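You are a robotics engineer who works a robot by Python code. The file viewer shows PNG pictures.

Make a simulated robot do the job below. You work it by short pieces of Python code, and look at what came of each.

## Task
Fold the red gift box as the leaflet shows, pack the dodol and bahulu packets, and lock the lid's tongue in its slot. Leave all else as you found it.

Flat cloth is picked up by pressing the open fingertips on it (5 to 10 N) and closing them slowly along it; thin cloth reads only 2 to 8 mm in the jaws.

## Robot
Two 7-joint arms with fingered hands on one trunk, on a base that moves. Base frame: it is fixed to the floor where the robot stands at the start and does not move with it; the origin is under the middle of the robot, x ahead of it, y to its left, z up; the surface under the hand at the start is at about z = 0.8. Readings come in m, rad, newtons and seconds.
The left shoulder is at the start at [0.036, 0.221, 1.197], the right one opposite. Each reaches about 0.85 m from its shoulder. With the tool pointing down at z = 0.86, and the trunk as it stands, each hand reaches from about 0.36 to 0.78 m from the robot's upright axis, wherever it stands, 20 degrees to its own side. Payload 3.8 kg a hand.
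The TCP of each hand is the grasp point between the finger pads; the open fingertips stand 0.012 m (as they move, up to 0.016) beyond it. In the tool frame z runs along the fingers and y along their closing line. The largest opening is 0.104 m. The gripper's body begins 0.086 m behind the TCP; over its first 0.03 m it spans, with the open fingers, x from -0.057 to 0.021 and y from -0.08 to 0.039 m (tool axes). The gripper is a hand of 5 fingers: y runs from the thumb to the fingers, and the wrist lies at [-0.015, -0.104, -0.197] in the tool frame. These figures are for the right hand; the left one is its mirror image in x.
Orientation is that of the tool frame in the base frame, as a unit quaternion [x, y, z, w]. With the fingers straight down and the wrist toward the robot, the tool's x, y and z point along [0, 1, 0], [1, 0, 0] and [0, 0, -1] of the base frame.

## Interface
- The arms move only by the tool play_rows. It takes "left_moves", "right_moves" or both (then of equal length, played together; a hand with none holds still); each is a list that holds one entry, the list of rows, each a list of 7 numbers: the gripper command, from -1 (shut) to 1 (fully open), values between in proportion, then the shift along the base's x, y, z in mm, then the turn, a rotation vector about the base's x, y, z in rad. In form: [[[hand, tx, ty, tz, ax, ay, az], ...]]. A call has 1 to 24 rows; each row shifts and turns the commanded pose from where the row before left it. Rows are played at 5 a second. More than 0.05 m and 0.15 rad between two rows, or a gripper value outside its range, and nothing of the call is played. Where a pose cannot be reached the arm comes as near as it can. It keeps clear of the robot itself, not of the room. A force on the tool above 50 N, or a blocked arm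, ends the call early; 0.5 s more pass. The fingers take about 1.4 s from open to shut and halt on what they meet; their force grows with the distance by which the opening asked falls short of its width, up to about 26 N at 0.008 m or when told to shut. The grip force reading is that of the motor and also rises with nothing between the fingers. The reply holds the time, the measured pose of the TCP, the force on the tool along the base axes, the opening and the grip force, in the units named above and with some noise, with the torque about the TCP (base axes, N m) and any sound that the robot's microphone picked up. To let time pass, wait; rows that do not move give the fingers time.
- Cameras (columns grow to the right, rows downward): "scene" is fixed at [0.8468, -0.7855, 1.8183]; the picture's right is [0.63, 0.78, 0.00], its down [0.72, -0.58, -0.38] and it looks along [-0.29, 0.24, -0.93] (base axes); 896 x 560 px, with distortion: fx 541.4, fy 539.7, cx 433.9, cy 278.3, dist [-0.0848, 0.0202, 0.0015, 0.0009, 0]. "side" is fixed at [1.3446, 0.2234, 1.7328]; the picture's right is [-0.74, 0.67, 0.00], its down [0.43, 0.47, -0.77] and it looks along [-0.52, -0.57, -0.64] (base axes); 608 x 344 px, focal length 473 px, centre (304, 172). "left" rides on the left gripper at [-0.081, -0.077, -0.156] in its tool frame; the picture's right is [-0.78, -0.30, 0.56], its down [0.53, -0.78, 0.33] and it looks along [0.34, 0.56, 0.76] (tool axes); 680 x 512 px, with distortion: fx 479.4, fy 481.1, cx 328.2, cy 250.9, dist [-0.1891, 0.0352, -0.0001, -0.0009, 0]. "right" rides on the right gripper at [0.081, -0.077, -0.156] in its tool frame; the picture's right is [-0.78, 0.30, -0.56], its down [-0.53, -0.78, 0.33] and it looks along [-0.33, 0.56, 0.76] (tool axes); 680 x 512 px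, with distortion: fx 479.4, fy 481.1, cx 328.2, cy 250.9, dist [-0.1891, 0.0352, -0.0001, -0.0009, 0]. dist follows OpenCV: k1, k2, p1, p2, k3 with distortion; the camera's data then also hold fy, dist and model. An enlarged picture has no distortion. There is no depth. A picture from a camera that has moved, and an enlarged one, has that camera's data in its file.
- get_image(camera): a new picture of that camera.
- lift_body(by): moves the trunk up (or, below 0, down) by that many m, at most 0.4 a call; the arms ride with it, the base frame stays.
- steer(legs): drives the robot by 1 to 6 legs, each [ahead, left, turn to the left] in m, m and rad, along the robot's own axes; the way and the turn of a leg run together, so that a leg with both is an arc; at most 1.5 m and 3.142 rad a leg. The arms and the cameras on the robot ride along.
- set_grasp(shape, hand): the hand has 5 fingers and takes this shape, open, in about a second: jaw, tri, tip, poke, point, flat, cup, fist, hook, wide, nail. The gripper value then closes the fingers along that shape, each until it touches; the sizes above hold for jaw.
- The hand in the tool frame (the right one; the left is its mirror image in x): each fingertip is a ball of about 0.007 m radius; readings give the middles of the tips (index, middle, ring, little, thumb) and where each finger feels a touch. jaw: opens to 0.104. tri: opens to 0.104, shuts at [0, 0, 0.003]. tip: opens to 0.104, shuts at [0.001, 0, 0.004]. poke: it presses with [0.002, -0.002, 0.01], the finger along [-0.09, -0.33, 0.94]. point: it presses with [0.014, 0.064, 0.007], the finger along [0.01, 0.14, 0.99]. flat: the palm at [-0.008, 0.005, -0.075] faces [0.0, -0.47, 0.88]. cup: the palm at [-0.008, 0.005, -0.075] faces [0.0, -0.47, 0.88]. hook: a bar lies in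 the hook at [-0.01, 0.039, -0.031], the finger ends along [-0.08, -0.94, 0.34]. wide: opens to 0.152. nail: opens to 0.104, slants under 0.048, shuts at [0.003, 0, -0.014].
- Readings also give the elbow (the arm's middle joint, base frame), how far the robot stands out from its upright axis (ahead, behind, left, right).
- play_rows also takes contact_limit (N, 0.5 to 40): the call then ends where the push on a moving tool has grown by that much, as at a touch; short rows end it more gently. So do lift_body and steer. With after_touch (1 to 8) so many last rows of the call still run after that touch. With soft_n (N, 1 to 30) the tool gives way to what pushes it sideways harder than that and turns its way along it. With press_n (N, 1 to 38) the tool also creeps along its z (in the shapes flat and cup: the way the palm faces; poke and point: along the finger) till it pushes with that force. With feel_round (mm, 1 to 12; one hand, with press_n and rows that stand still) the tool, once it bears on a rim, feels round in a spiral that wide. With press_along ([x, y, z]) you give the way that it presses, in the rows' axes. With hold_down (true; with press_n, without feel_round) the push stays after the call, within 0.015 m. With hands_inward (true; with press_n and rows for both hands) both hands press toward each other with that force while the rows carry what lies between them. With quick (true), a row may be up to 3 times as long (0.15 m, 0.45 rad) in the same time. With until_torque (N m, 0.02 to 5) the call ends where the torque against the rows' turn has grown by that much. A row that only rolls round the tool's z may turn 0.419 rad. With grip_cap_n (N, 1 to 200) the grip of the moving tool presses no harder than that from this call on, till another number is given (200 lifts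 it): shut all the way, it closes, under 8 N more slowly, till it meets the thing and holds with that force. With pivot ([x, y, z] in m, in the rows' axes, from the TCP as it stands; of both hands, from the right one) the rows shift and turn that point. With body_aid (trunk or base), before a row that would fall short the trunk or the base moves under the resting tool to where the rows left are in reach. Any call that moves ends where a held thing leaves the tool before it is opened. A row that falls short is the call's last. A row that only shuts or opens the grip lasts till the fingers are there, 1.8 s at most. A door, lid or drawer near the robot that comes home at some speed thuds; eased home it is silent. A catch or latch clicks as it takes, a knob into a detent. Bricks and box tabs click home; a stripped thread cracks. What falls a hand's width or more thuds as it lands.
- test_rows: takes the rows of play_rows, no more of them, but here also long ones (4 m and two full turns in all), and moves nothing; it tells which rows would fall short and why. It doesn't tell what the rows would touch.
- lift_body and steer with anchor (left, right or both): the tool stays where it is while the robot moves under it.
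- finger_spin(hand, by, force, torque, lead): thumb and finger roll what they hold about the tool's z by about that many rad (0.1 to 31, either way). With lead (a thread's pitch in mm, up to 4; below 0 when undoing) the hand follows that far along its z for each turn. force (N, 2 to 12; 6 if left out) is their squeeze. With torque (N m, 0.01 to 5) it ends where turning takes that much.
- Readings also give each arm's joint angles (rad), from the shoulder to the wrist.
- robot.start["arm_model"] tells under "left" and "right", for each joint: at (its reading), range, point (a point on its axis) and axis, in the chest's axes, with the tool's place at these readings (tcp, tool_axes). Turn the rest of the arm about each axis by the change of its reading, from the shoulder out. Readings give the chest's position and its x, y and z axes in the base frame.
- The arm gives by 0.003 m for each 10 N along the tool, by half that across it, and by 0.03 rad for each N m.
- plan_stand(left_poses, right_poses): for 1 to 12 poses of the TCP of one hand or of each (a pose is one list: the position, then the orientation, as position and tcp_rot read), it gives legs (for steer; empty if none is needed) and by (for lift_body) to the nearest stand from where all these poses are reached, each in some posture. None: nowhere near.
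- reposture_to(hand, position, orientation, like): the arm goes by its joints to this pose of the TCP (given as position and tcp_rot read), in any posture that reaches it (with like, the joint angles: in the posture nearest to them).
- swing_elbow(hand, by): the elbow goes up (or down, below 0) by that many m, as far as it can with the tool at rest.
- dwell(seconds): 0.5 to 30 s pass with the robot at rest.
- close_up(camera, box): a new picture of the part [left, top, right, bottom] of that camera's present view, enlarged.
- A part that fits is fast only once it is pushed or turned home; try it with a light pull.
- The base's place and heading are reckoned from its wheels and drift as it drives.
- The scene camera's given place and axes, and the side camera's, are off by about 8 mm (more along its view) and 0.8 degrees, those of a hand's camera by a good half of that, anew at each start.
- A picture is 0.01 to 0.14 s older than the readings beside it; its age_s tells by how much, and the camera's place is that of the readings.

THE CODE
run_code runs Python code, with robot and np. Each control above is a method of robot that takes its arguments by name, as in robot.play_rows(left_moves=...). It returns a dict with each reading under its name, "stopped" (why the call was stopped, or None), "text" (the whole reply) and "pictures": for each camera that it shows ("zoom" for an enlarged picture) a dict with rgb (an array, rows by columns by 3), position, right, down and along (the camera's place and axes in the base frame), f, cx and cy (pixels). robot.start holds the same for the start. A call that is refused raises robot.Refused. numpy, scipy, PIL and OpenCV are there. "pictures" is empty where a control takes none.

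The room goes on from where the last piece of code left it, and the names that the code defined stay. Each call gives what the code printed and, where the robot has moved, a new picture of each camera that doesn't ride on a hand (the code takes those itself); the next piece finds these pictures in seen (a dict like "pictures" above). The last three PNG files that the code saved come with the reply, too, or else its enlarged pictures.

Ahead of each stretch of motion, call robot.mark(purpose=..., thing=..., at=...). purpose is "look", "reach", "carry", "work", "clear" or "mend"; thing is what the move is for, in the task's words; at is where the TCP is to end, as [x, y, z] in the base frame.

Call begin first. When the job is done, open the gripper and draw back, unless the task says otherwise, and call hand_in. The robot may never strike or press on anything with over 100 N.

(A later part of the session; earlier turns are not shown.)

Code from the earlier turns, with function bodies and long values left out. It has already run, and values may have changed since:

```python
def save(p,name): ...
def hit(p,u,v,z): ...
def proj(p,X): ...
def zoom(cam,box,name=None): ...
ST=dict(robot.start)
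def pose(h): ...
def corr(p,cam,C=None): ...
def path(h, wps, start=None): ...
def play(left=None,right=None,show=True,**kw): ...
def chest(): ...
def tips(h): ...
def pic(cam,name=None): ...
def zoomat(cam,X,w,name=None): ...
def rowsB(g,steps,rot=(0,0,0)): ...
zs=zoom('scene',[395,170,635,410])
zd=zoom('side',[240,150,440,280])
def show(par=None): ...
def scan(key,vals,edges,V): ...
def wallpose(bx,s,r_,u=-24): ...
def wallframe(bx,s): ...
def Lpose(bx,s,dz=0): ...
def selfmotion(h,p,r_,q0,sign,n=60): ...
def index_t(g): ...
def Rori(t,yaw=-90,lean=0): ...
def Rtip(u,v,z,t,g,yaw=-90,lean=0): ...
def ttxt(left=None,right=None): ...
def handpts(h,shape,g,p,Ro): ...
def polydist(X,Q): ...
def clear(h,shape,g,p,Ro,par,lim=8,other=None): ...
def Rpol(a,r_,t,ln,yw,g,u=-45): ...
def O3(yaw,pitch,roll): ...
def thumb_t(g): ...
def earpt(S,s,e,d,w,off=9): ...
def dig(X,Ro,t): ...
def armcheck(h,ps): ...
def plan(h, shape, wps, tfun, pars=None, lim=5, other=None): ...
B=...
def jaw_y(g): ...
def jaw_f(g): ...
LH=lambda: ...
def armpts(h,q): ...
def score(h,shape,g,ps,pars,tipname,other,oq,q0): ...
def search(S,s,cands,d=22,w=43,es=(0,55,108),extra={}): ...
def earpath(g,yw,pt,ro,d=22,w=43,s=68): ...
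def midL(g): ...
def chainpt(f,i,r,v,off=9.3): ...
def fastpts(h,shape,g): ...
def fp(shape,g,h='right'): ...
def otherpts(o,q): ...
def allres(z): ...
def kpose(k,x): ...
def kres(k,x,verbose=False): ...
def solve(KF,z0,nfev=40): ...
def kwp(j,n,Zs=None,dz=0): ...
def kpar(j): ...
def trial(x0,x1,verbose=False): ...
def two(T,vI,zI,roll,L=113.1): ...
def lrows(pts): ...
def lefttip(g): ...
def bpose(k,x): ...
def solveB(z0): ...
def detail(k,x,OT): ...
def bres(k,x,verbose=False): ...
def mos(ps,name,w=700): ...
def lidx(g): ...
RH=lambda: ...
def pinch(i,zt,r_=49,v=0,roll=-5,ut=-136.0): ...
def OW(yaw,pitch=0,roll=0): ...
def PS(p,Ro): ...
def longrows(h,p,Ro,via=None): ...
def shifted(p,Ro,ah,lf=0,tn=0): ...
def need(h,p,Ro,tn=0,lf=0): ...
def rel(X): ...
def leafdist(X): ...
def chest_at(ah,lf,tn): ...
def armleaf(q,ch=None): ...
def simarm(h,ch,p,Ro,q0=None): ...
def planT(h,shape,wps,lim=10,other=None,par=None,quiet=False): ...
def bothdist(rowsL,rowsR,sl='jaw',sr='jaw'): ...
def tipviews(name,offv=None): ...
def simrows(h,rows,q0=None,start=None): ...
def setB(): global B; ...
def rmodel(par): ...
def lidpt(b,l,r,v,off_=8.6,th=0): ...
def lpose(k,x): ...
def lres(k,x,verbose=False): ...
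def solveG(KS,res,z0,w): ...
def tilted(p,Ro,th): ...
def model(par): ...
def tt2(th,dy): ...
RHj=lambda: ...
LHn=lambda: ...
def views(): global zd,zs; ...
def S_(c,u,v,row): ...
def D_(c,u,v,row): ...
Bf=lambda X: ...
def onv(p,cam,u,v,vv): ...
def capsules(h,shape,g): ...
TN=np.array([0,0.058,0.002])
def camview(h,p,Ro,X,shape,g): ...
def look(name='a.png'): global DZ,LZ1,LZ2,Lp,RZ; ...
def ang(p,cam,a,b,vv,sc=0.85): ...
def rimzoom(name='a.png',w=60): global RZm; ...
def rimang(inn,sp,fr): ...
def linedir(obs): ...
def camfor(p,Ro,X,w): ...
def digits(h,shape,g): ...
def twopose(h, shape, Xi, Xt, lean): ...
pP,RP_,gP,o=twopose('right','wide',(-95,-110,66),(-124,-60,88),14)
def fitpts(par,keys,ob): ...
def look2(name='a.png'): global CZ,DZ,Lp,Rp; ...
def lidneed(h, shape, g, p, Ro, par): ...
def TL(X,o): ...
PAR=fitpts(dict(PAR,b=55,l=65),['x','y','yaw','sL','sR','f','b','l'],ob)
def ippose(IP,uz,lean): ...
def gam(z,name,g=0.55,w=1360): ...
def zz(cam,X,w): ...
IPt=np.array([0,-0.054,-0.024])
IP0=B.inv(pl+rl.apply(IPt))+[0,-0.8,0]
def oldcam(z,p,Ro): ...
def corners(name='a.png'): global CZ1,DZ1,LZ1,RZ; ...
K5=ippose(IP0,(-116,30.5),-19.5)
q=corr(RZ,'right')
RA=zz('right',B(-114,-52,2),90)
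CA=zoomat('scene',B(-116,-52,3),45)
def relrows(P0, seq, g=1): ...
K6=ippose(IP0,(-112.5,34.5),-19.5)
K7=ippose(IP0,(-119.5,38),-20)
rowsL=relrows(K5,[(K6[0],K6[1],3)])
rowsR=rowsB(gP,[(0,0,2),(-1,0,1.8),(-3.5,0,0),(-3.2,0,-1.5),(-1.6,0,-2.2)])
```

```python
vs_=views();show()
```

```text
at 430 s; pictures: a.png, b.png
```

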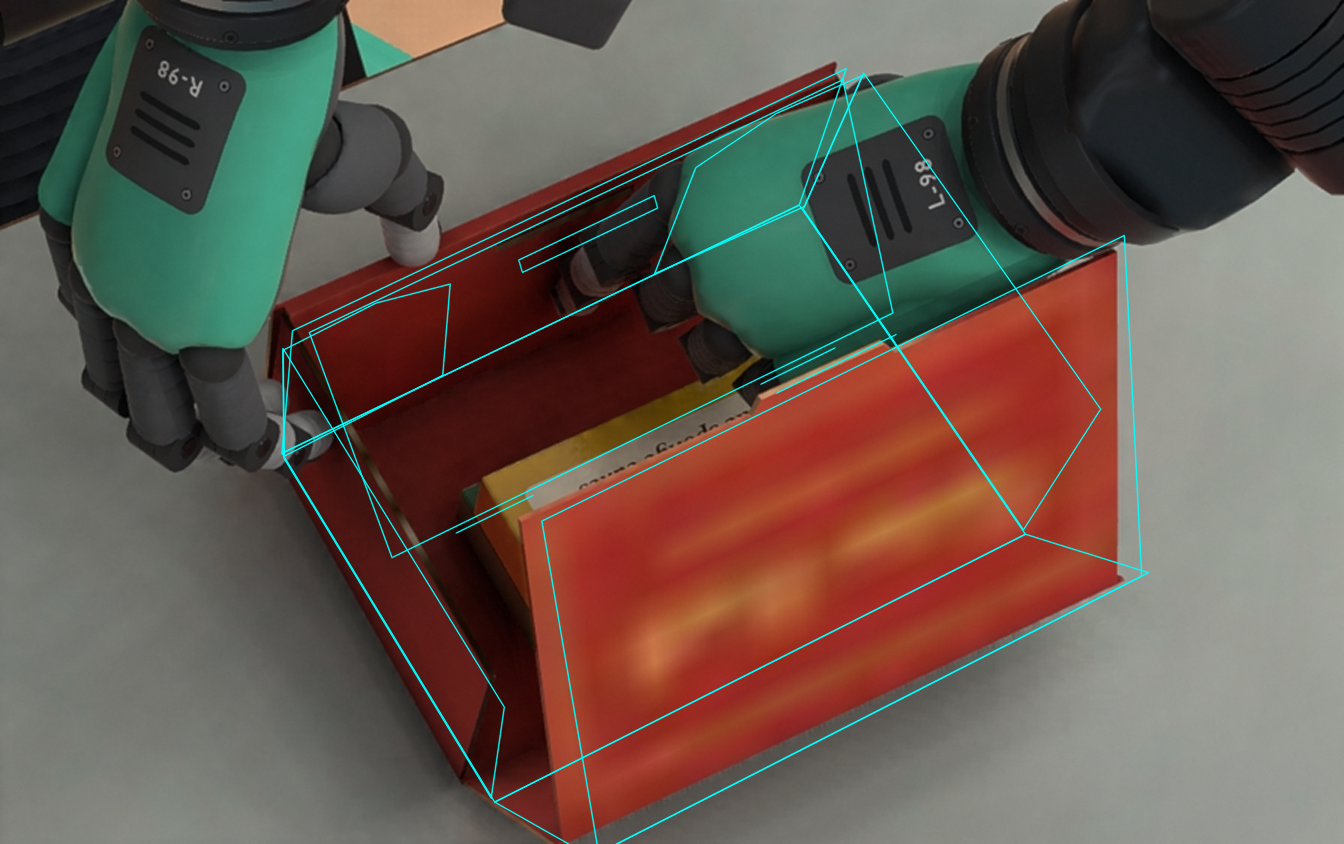

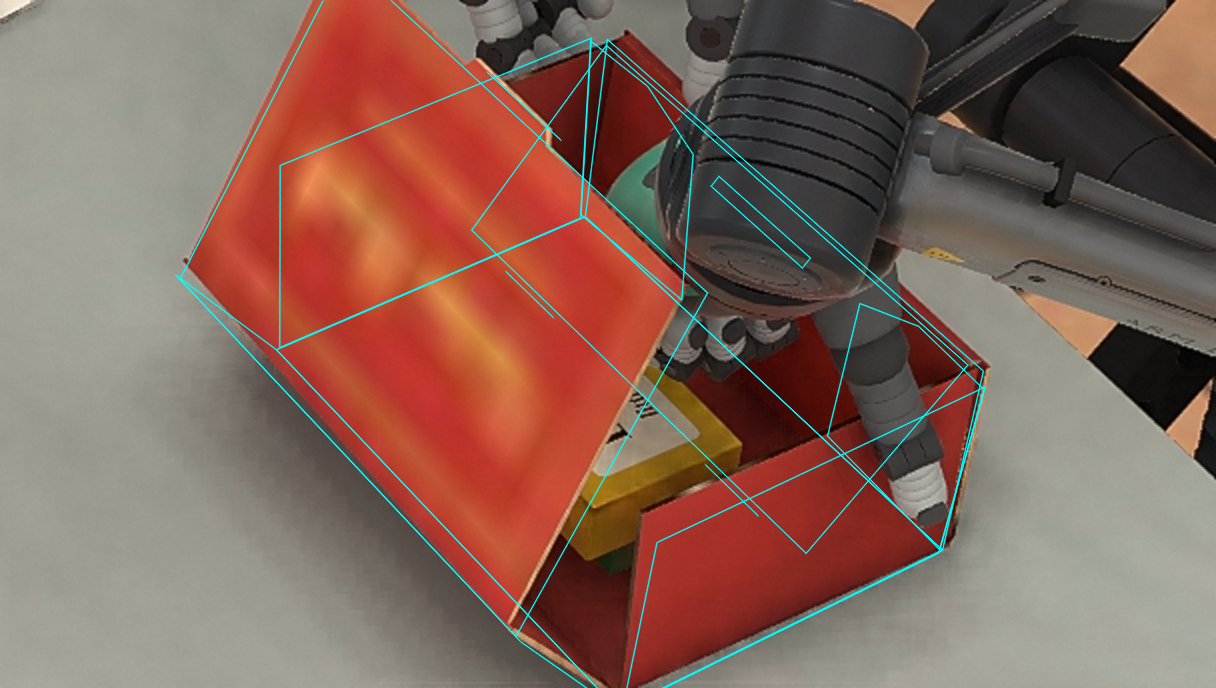

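```python
ob=[(corr(zs,'scene'),n,u/1.5,v/1.5) for n,u,v in [('floorRB',462,780),('frontL',835,63),('frontR',275,305),('backL',1123,578),('lidL',1116,250),('lidR',519,518),('sideRB',494,678),('sideRF',287,318)]]
ob+=[(corr(zd,'side'),n,u/2,v/2) for n,u,v in [('backR',184,260),('backL',510,625),('lidL',683,298),('sideLB',641,513),('frontL',989,367),('floorLF',948,545),('frontR',628,31)]]
Bold=B;PAR=fitpts(dict(PAR,th=0.0,sL=91,sR=91,i=172),['x','y','yaw','sL','sR','f','b','l','th'],ob);setB();show()
print(np.array([B.inv(t) for t in tips('right')]).round(1)[[0,4]]); print(np.array([B.inv(t) for t in tips('left')]).round(1)[[0,4]])
q=corr(CZ1,'scene')
for u,v in [(258,938),(380,885),(620,778)]: print('scene',Bf(hit(q,u*896/800,(v-603)*896/800,0.8035)))
```

```text
{'x': 0.6343, 'y': -0.3618, 'yaw': -13.1612, 'sL': 91.3587, 'sR': 91.5388, 'f': 88.9249, 'b': 51.0116, 'l': 64.5734, 'th': -0.3784} [ 0.4  1.9  2.  -1.1 -0.5  0.4  0.2  0.9 -0.2  0.3  0.6  0.2 -0.3 -0.5
 -0.3 -2.8  0.6 -0.7  0.5  2.   2.1 -6.6 -1.   1.  -0.3 -0.9 -0.1 -0.5
 -0.3 -1.3]
[[ -93.3  -97.2   60.7]
 [-125.6  -49.    83.6]]
[[-109.4   -7.8   35.7]
 [ -95.2  108.    50.3]]
scene [-112.2  -65.1    0.5]
scene [-112.   -36.1    0.5]
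scene [-112.2   22.1    0.5]
at 430 s; pictures: a.png, b.png
```

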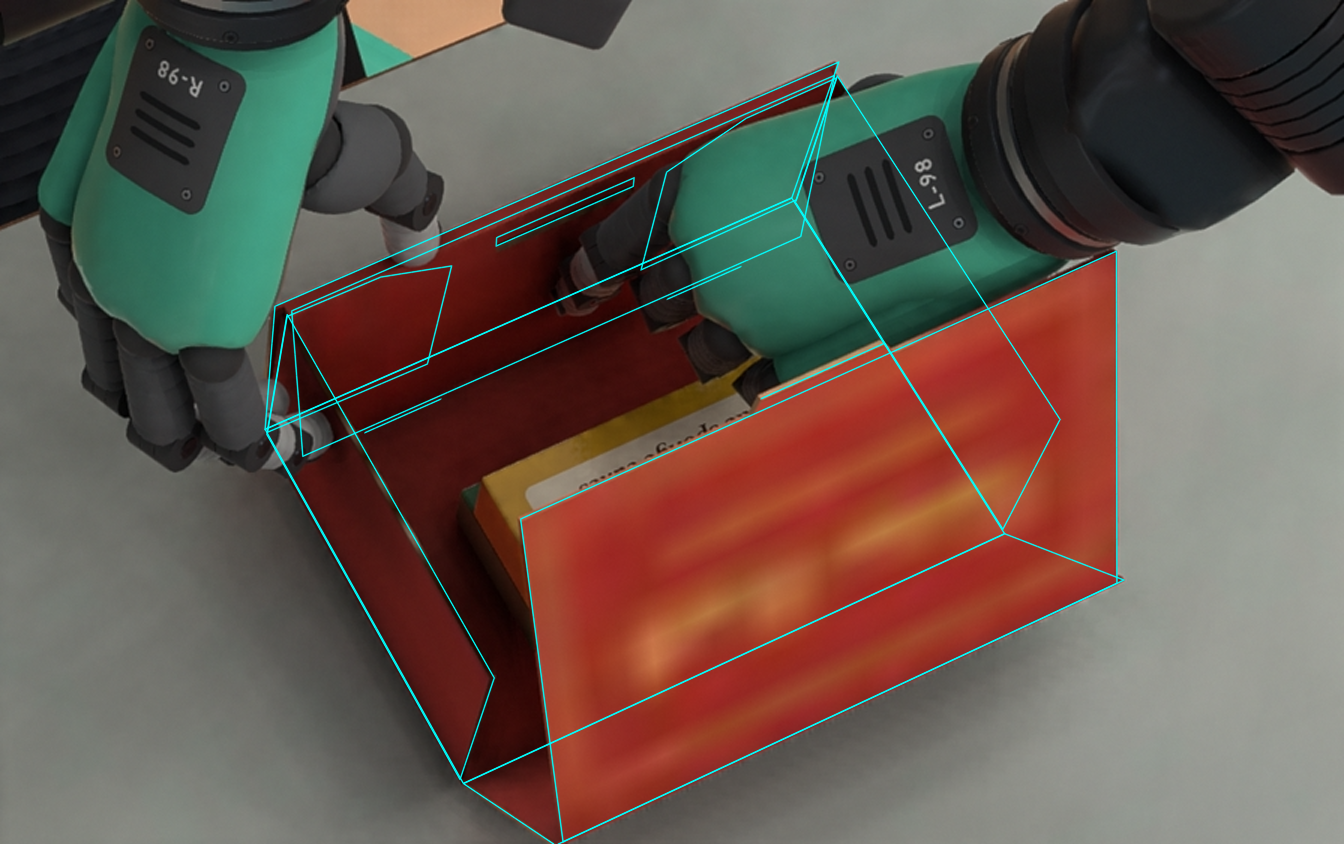

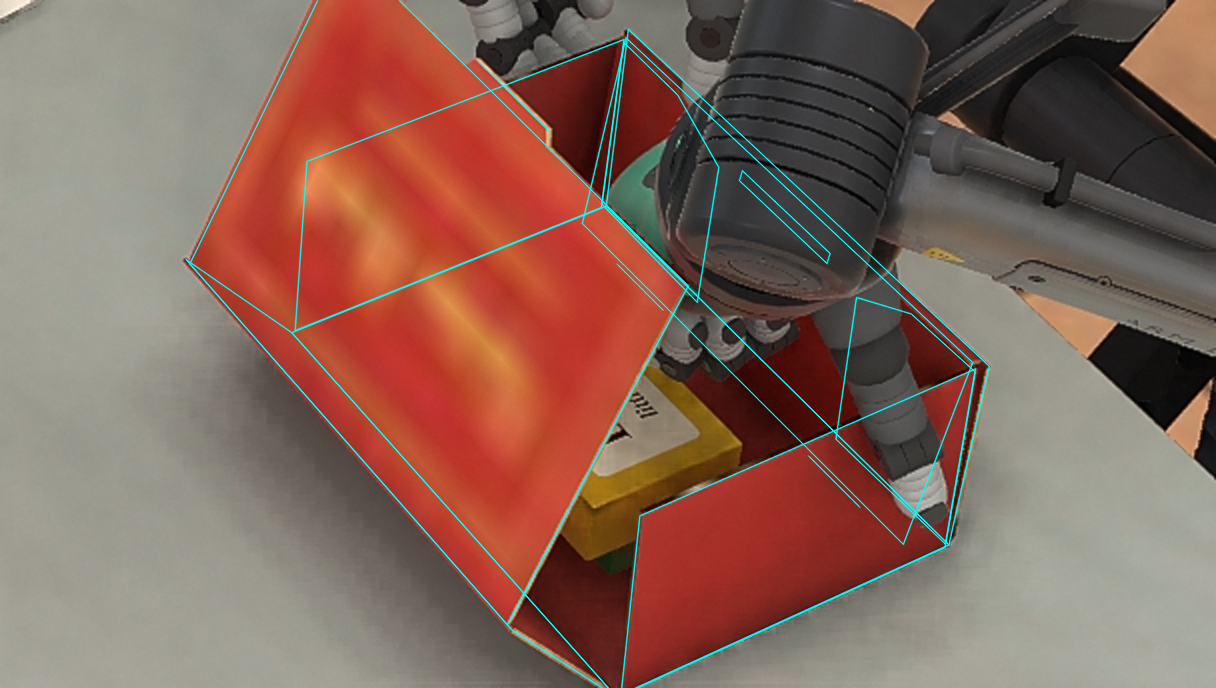

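```python
PAR['th']=0
tcpB=Bold.inv(np.array([0.5039,-0.4095,0.8721]))
robot.mark(purpose='mend',thing='inner front panel (push its tabs home)',at=[float(a) for a in B(*(tcpB+[-2,0,0]))])
r=play(right=rowsB(gP,[(0,-3,4),(-1,-3,5),(-5,0,1)]),show=False);print(r['right_contact_force'],r.get('right_touch'),r['left_contact_force'])
print(np.array([B.inv(t) for t in tips('right')]).round(1)[[0,4]]); print(np.array([B.inv(t) for t in tips('left')]).round(1)[[0,4]])
c=zoomat('scene',B(-60,0,45),190);d=zoomat('side',B(-60,0,45),140);zs,zd=c,d;show()
```

```text
[0.8, 0.1, 0.3] None [-0.1, 0.5, 0.2]
[[ -99.9 -101.2   68.2]
 [-132.4  -52.9   90.9]]
[[-114.     1.1   34.9]
 [ -98.2  102.7   49.2]]
at 431 s; pictures: scene, side, a.png, b.png
```

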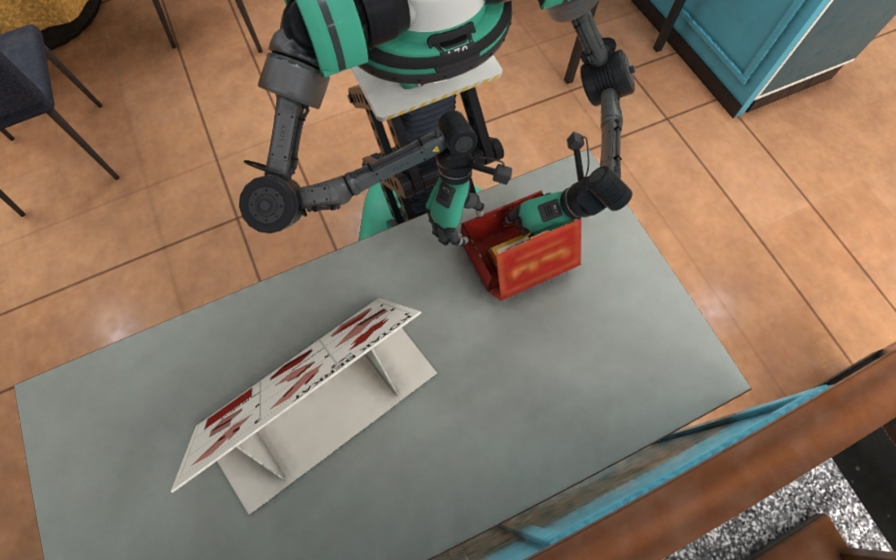

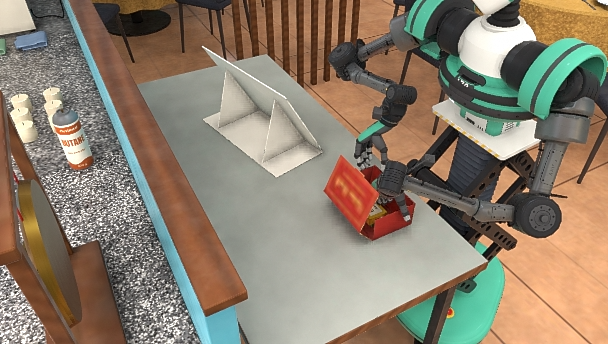

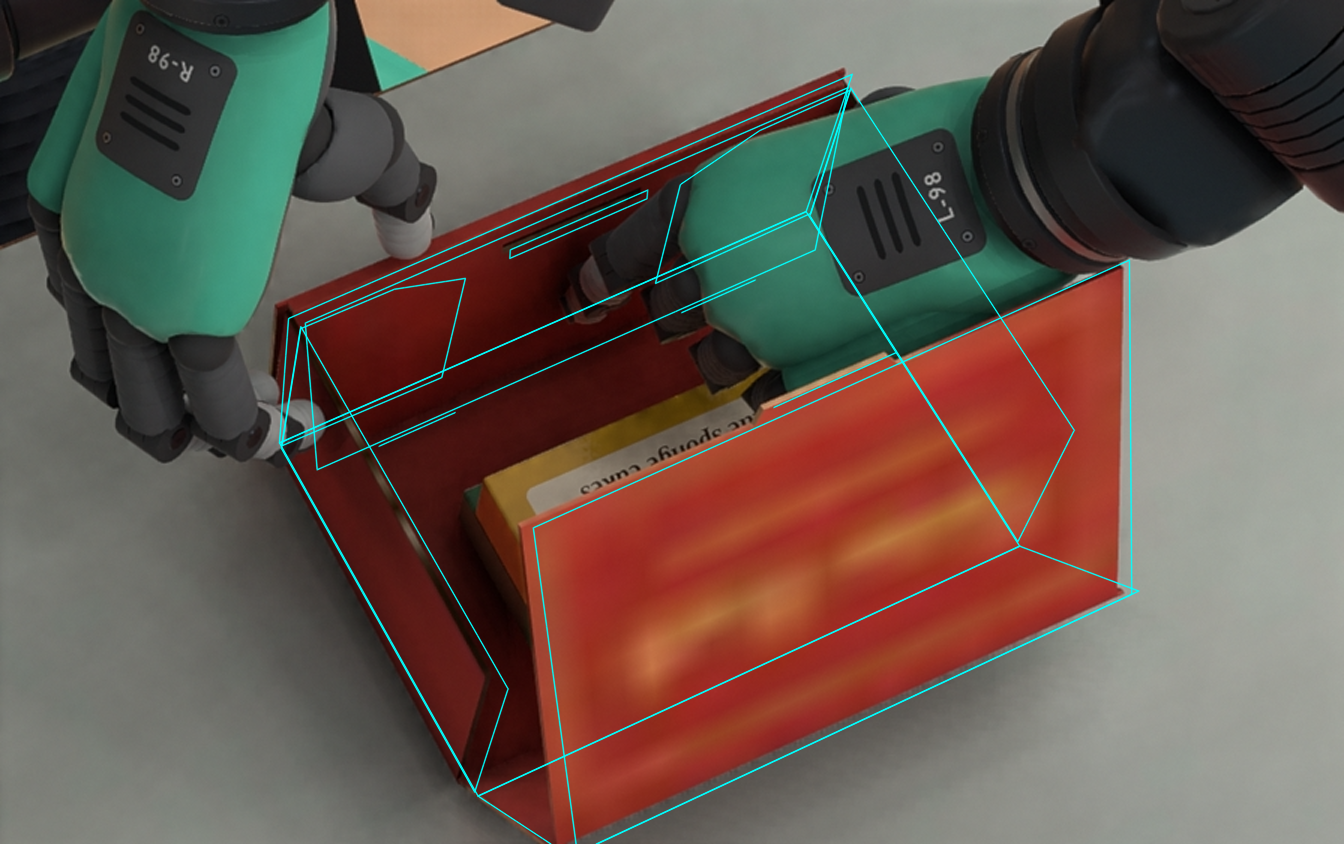

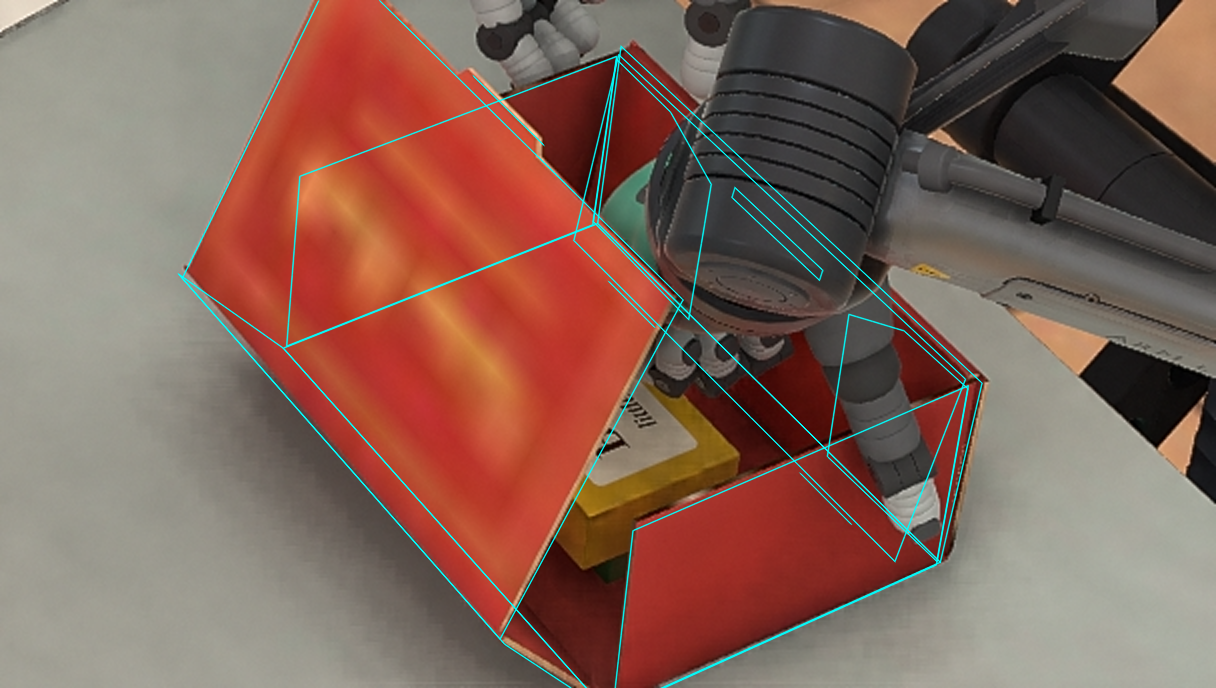

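```python
ob=[(corr(zs,'scene'),n,u/1.5,v/1.5) for n,u,v in [('floorRB',457,778),('frontL',843,68),('frontR',277,306),('backL',1124,591),('lidL',1122,266),('lidR',519,524),('sideRB',487,676),('sideRF',288,318)]]
ob+=[(corr(zd,'side'),n,u/2,v/2) for n,u,v in [('backR',184,267),('backL',500,636),('sideLB',636,522),('frontL',988,381),('floorLF',946,558),('frontR',633,42)]]
PAR=fitpts(PAR,['x','y','yaw','sL','sR','f','b','l'],ob);setB()
print(np.array([B.inv(t) for t in tips('right')]).round(1)[[0,4]]); print(np.array([B.inv(t) for t in tips('left')]).round(1)[[0,4]]);print(ST['left_fingertips'],ST['left_touch'],ST['left_finger_gap'])
corners()
```

```text
{'x': 0.6295, 'y': -0.3634, 'yaw': -14.0535, 'sL': 90.8405, 'sR': 91.1027, 'f': 89.1937, 'b': 49.544, 'l': 64.8651} [ 2.   3.1  1.5 -0.1  0.1 -1.6 -0.   0.8 -0.3 -0.5  0.5  0.3  0.  -0.3
 -0.7 -4.2 -0.  -1.   0.6  0.2  0.  -0.  -1.  -1.6 -0.5 -0.7 -0.5 -1.4]
[[ -94.1 -100.    68.2]
 [-127.3  -52.2   90.9]]
[[-109.8    2.1   34.9]
 [ -95.5  103.9   49.2]]
[[-0.0022, 0.0495, 0.0053], [0.0092, -0.0041, -0.0464], [0.0253, -0.0063, -0.0553], [0.0373, -0.008, -0.062], [-0.0013, -0.0543, 0.0023]] [[-0.0051, 0.0524, 0.0099], None, None, None, [0.0009, -0.0446, -0.0275]] 0.0859
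at 434 s; pictures: a.png
```

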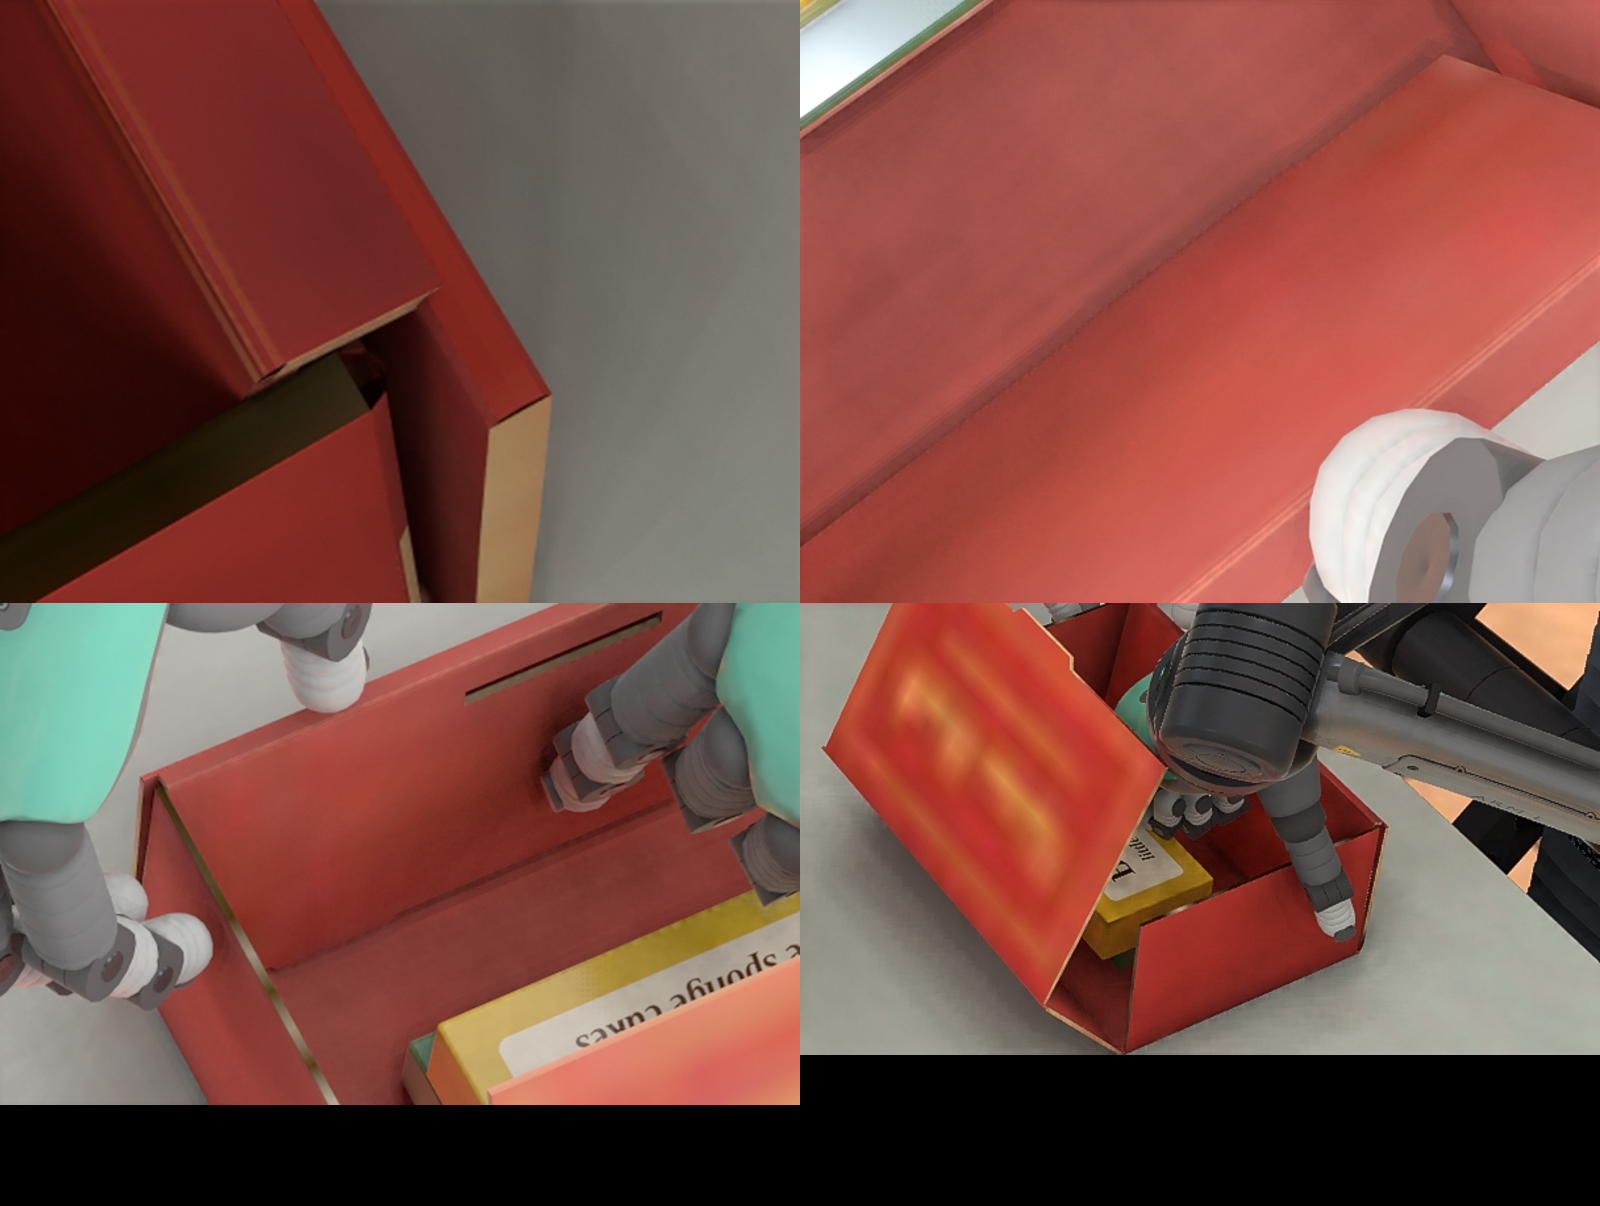

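```python
r=play(right=rowsB(gP,[(-5,0,-0.5),(-3.2,0,-3.5),(-0.5,0,-4.5),(0,0.5,-3.5)]),show=False);print(r['right_contact_force'],r.get('right_touch'))
print(np.array([B.inv(t) for t in tips('right')]).round(1)[[0,4]])
pl,rl=pose('left');IP0=B.inv(pl+rl.apply(IPt));T0_=B.inv(pl+rl.apply(TN));print(IP0.round(1),T0_.round(1))
K8=ippose(IP0,(T0_[0]-10,T0_[2]+2),-20);print(K8[2],armcheck('left',[K8[:2]]))
robot.mark(purpose='work',thing='inner front panel (push its tabs home)',at=[float(a) for a in K8[0]])
r=play(left=path('left',[(K8[0],K8[1],1,8)]),contact_limit=12)
print(np.array([B.inv(t) for t in tips('right')]).round(1)[[0,4]]); print(np.array([B.inv(t) for t in tips('left')]).round(1)[[0,4]])
corners()
```

```text
[-0.6, -0.1, 1.7] [None, None, None, None, [0.0033, -0.0281, 0.0072]]
[[-104.5 -100.6   56. ]
 [-137.7  -52.9   78.6]]
[-85.7  99.6  73.2] [-107.6   -7.    36.1]
[-102.3   -5.5] ([(0.2, np.float64(0.0))], array([ 0.57,  0.43, -0.66,  1.75,  1.3 , -1.8 , -0.79]))
t 439.4 stopped None
  left [0.5372, -0.2864, 0.8468] F [1.4, -0.7, 0.4] T [0.01, 0.01, 0.02] gap 0.0879 gf 0.0 q [0.613, 0.48, -0.724, 1.759, 1.353, -1.749, -0.778] elb [0.4496, 0.0102, 0.9744]
  right [0.4869, -0.4106, 0.871] F [-1.0, 0.3, 1.4] T [0.01, 0.0, 0.06] gap 0.0457 gf 0.1 q [0.862, 0.719, -1.295, 2.388, 0.628, -1.909, 2.642] elb [0.311, -0.7054, 1.0346]
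  > left_touch: [[-0.004, 0.0511, 0.009], -, -, -, -]
  > right_touch: [-, -, -, -, [0.0051, -0.0278, 0.0069]]
  > left joints allow a turn about the tool's z of: [2.443, -1.92]
[[-104.6 -100.6   55.9]
 [-138.6  -52.8   78.2]]
[[-117.2    7.7   35.3]
 [ -92.8  110.2   49.4]]
at 440 s; pictures: scene, side, a.png
```

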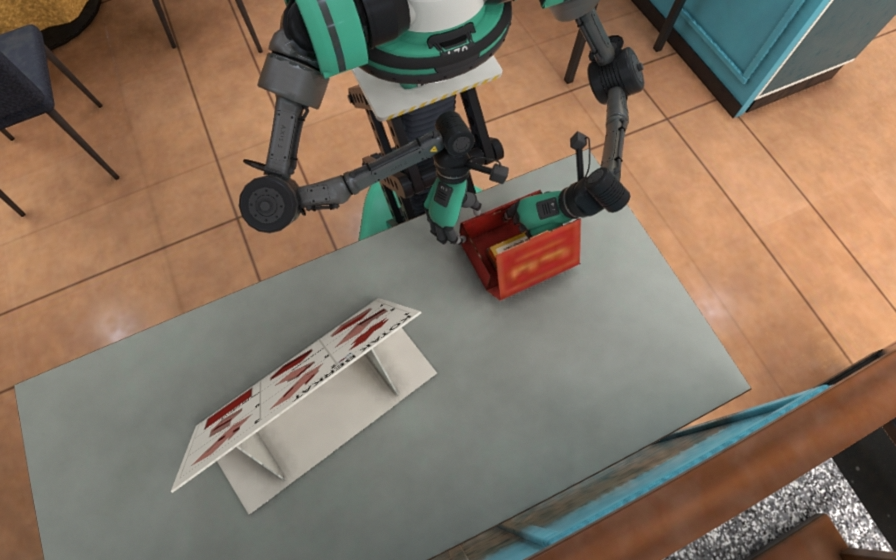

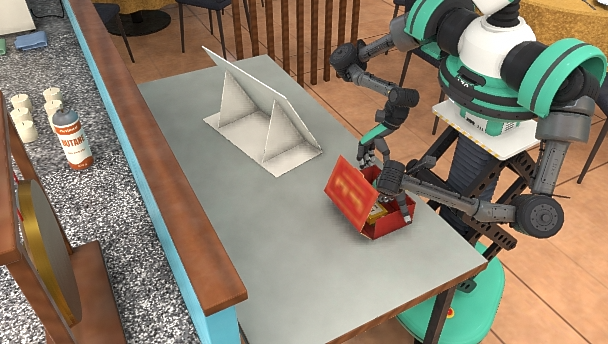

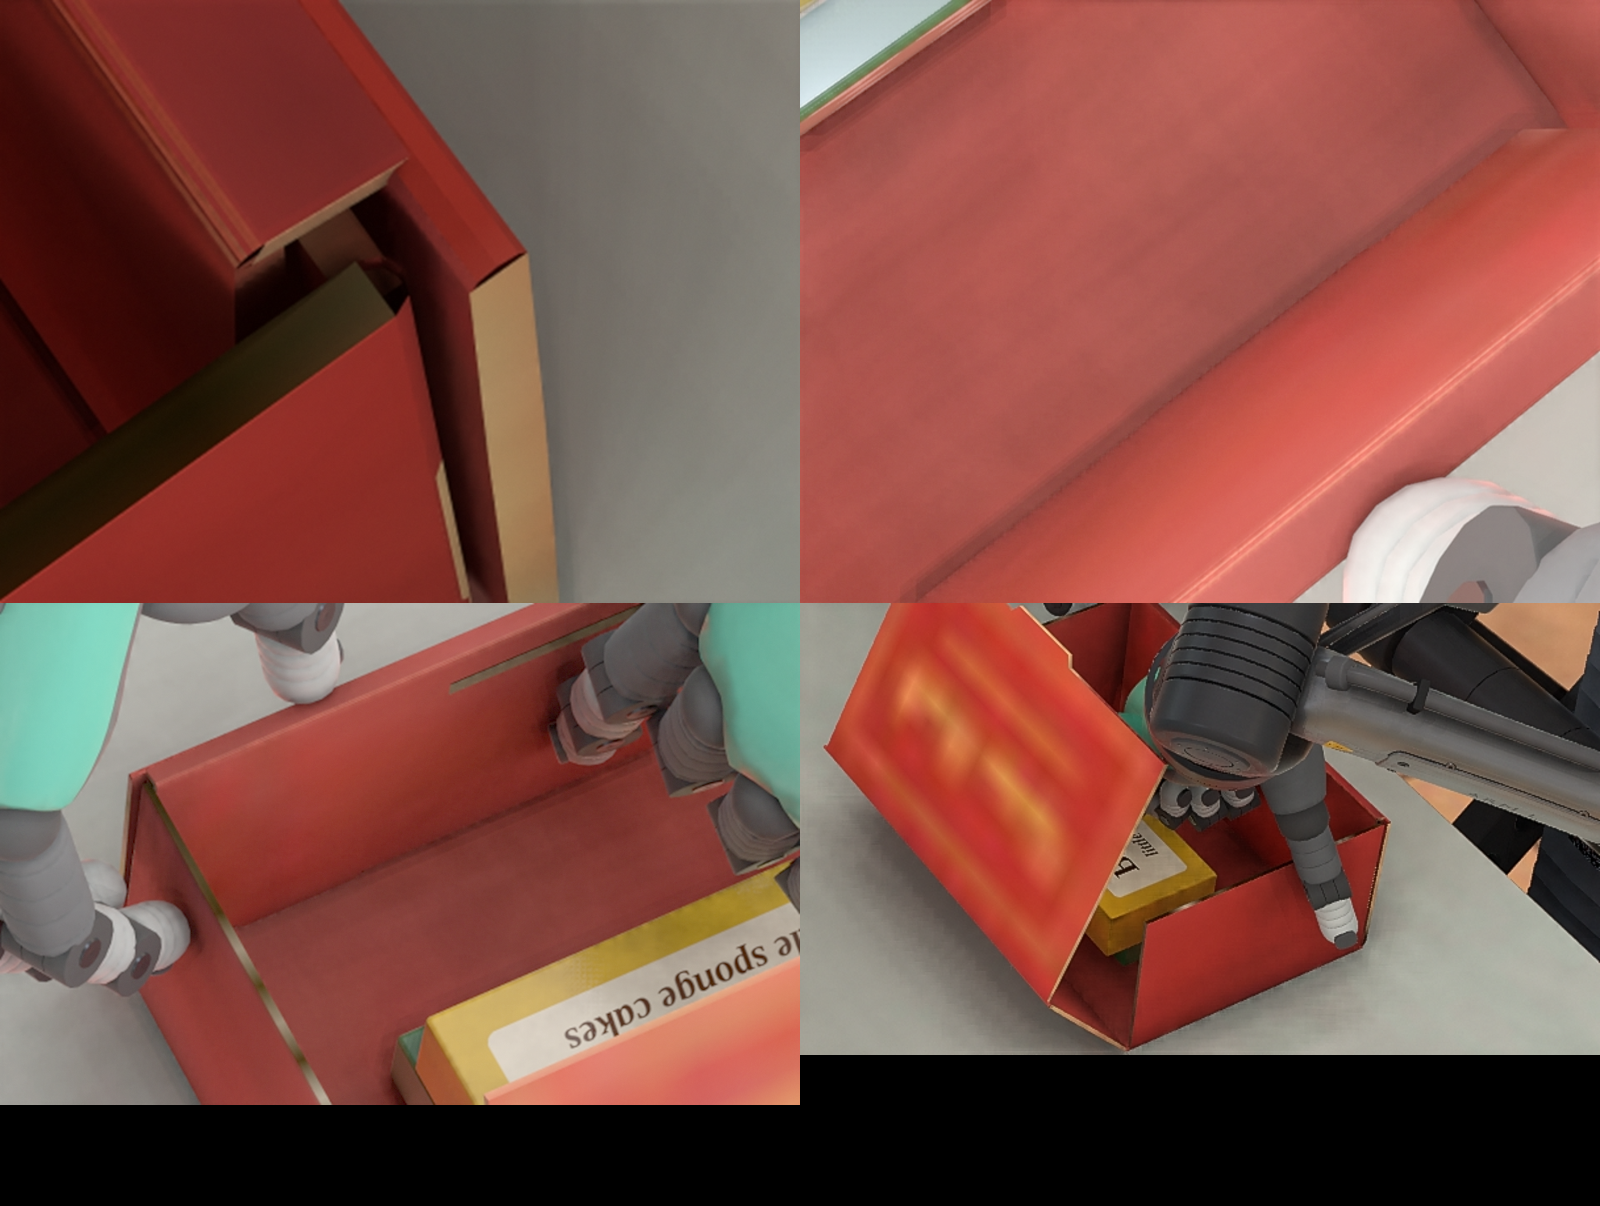

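```python
def edgecheck(bot,rim_in,rim_out):
    q=corr(RZ,'right');f=lambda uv,z:B.inv(hit(q,(uv[0]-800)*0.85,uv[1]*0.85,0.8015+z)).round(1)
    print('bottom',[f(a,0.0005) for a in bot],'rim in',[f(a,0.0765) for a in rim_in],'rim out',[f(a,0.076) for a in rim_out])
edgecheck([(1520,130),(1300,300),(930,588)],[(1597,256),(1170,597)],[(1598,352),(1450,473)])
print('spine',ang(LZ1,'left',(408,160),(262,246),88),'side',ang(LZ1,'left',(397,315),(10,598),91))
print(B.inv(np.array(LZ1['position'])))
```

```text
bottom [array([-117.8,  -90.8,    0.5]), array([-118.2,  -62. ,    0.5]), array([-119. ,  -17.1,    0.5])] rim in [array([-120.5,  -78.6,   76.5]), array([-121. ,  -39.9,   76.5])] rim out [array([-126.3,  -74.5,   76. ]), array([-126.5,  -60.6,   76. ])]
spine (array([-125.8,   88. ,   80. ]), array([-121.7,   88. ,   81.6]), 21.3) side (array([-123.4,   91. ,   81.6]), array([-112.3,   91. ,   79.9]), -8.7)
[-114.83021229  114.37518279  225.8       ]
at 440 s; pictures: none, as the robot has not moved
```

```python
r=play(left=rowsB(1,[(-0.9,-0.7,0)]*5+[(0,0,0)]*2),right=rowsB(gP,[(0,0.5,0)]*5+[(0,0,0)]*2),contact_limit=7)
print(np.array([B.inv(t) for t in tips('right')]).round(1)[[0,4]]); print(np.array([B.inv(t) for t in tips('left')]).round(1)[[0,4]])
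corners()
```

```text
t 444.2 stopped None
  left [0.5311, -0.2896, 0.8476] F [2.6, 2.5, 0.3] T [-0.01, -0.07, 0.11] gap 0.0864 gf 0.0 q [0.607, 0.478, -0.728, 1.778, 1.347, -1.745, -0.761] elb [0.4475, 0.0139, 0.9729]
  right [0.4879, -0.409, 0.8698] F [-3.7, -1.5, 0.5] T [0.02, -0.01, 0.06] gap 0.0464 gf 0.1 q [0.86, 0.712, -1.3, 2.384, 0.623, -1.911, 2.644] elb [0.3092, -0.7049, 1.0324]
  > left_mean force: [2.49, 0.81, -0.47]
  > left_touch: [[-0.0037, 0.0523, 0.0091], -, -, -, [0.0011, -0.0451, -0.027]]
  > right_mean force: [-1.93, -1.79, 0.94]
  > right_touch: [[0.0072, 0.026, 0.0071], -, -, -, [0.0046, -0.0279, 0.0048]]
  > left joints allow a turn about the tool's z of: [2.443, -1.92]
  > right joints allow a turn about the tool's z of: [0.349, -0.524]
[[-105.   -99.3   54.8]
 [-138.3  -52.5   76.8]]
[[-122.8    2.1   37. ]
 [-100.3  104.    50.3]]
at 445 s; pictures: scene, side, a.png
```

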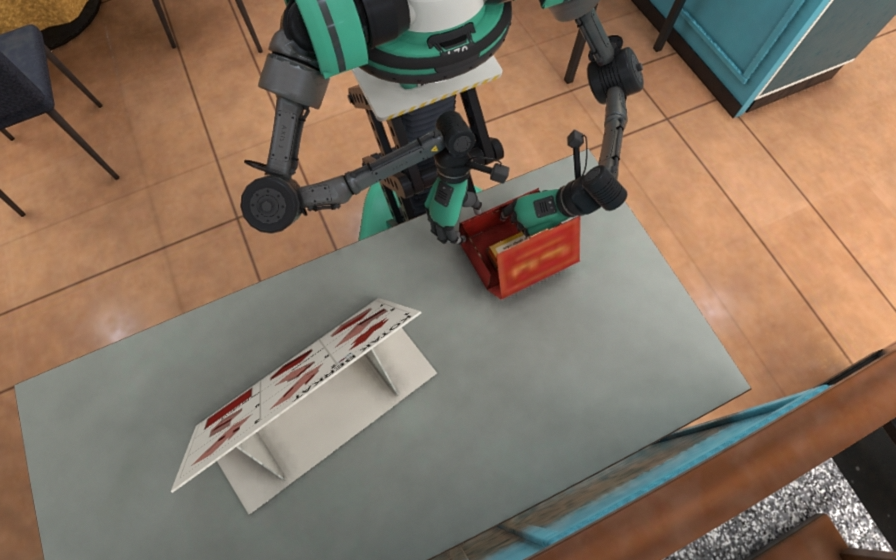

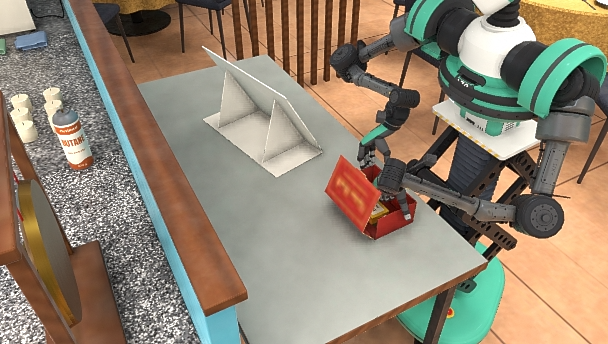

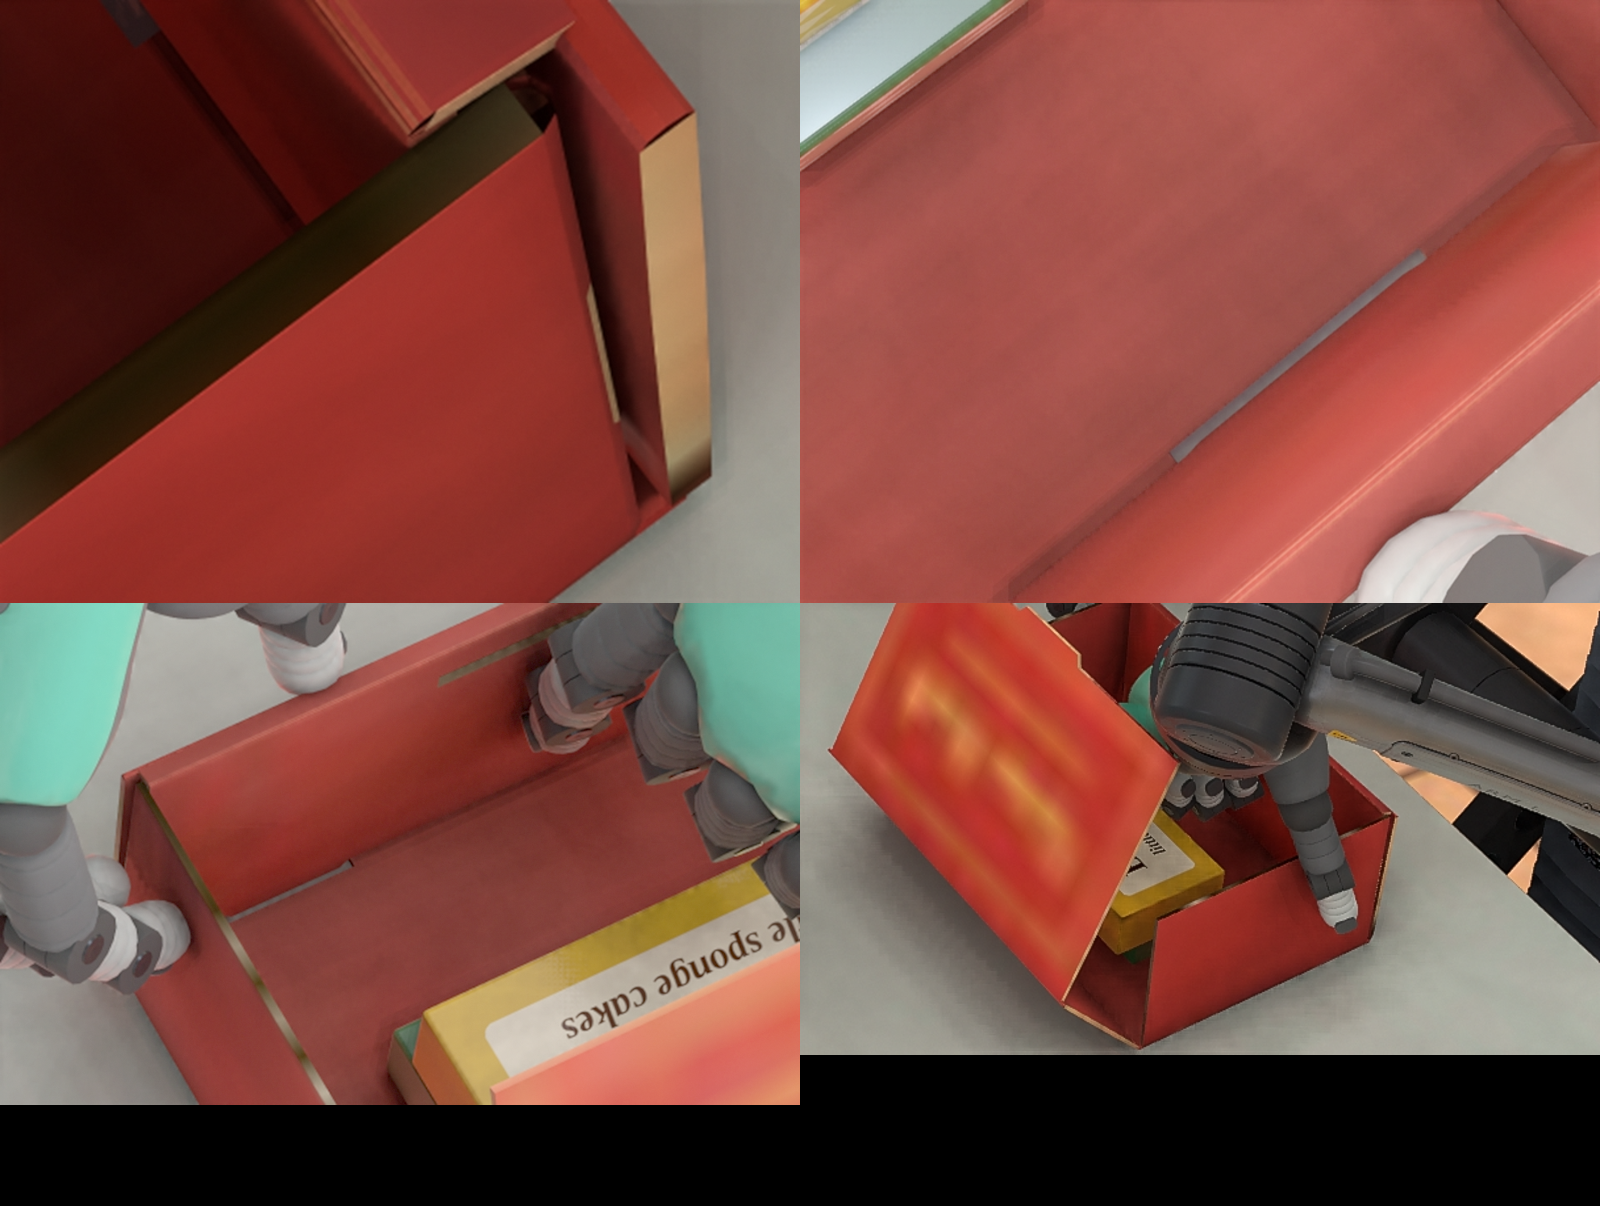

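```python
RA0=zz('right',B(-124,-55,0),80);LA0=zz('left',B(-128,90,76),40);CA0=zoomat('scene',B(-124,-52,0),45)
def tri3(ims,name):
    out=[]
    for z in ims:
        z=dict(z);z['rgb']=(255*(np.array(z['rgb'])/255.)**0.65).astype('uint8');out.append(z)
    mos(out,name,w=800)
r=play(right=rowsB(gP,[(0.3,0,3.5),(2,0,3.2),(3.5,0,1.8),(3.2,0,0.3),(1.5,0,0)]),show=False)
print(np.array([B.inv(t) for t in tips('right')]).round(1)[[0,4]],r['right_contact_force'],r.get('right_touch'),r['left_contact_force'],[l for l in r['text'].split('\n') if 'heard' in l])
RA=zz('right',B(-124,-55,0),80)
tri3([RA0,LA0,CA0,RA],'a.png')
p=pic('right');u,v=proj(corr(p,'right'),tips('right')[4])[0];save(zoom('right',[u-90,v-80,u+90,v+55]),'b.png')
```

```text
[[ -92.9 -100.1   63.2]
 [-125.2  -53.4   85.3]] [-2.2, -2.5, -0.3] [[0.0068, 0.0254, 0.006], None, None, None, None] [1.6, 2.2, 0.8] []
at 451 s; pictures: scene, side, a.png, b.png
```

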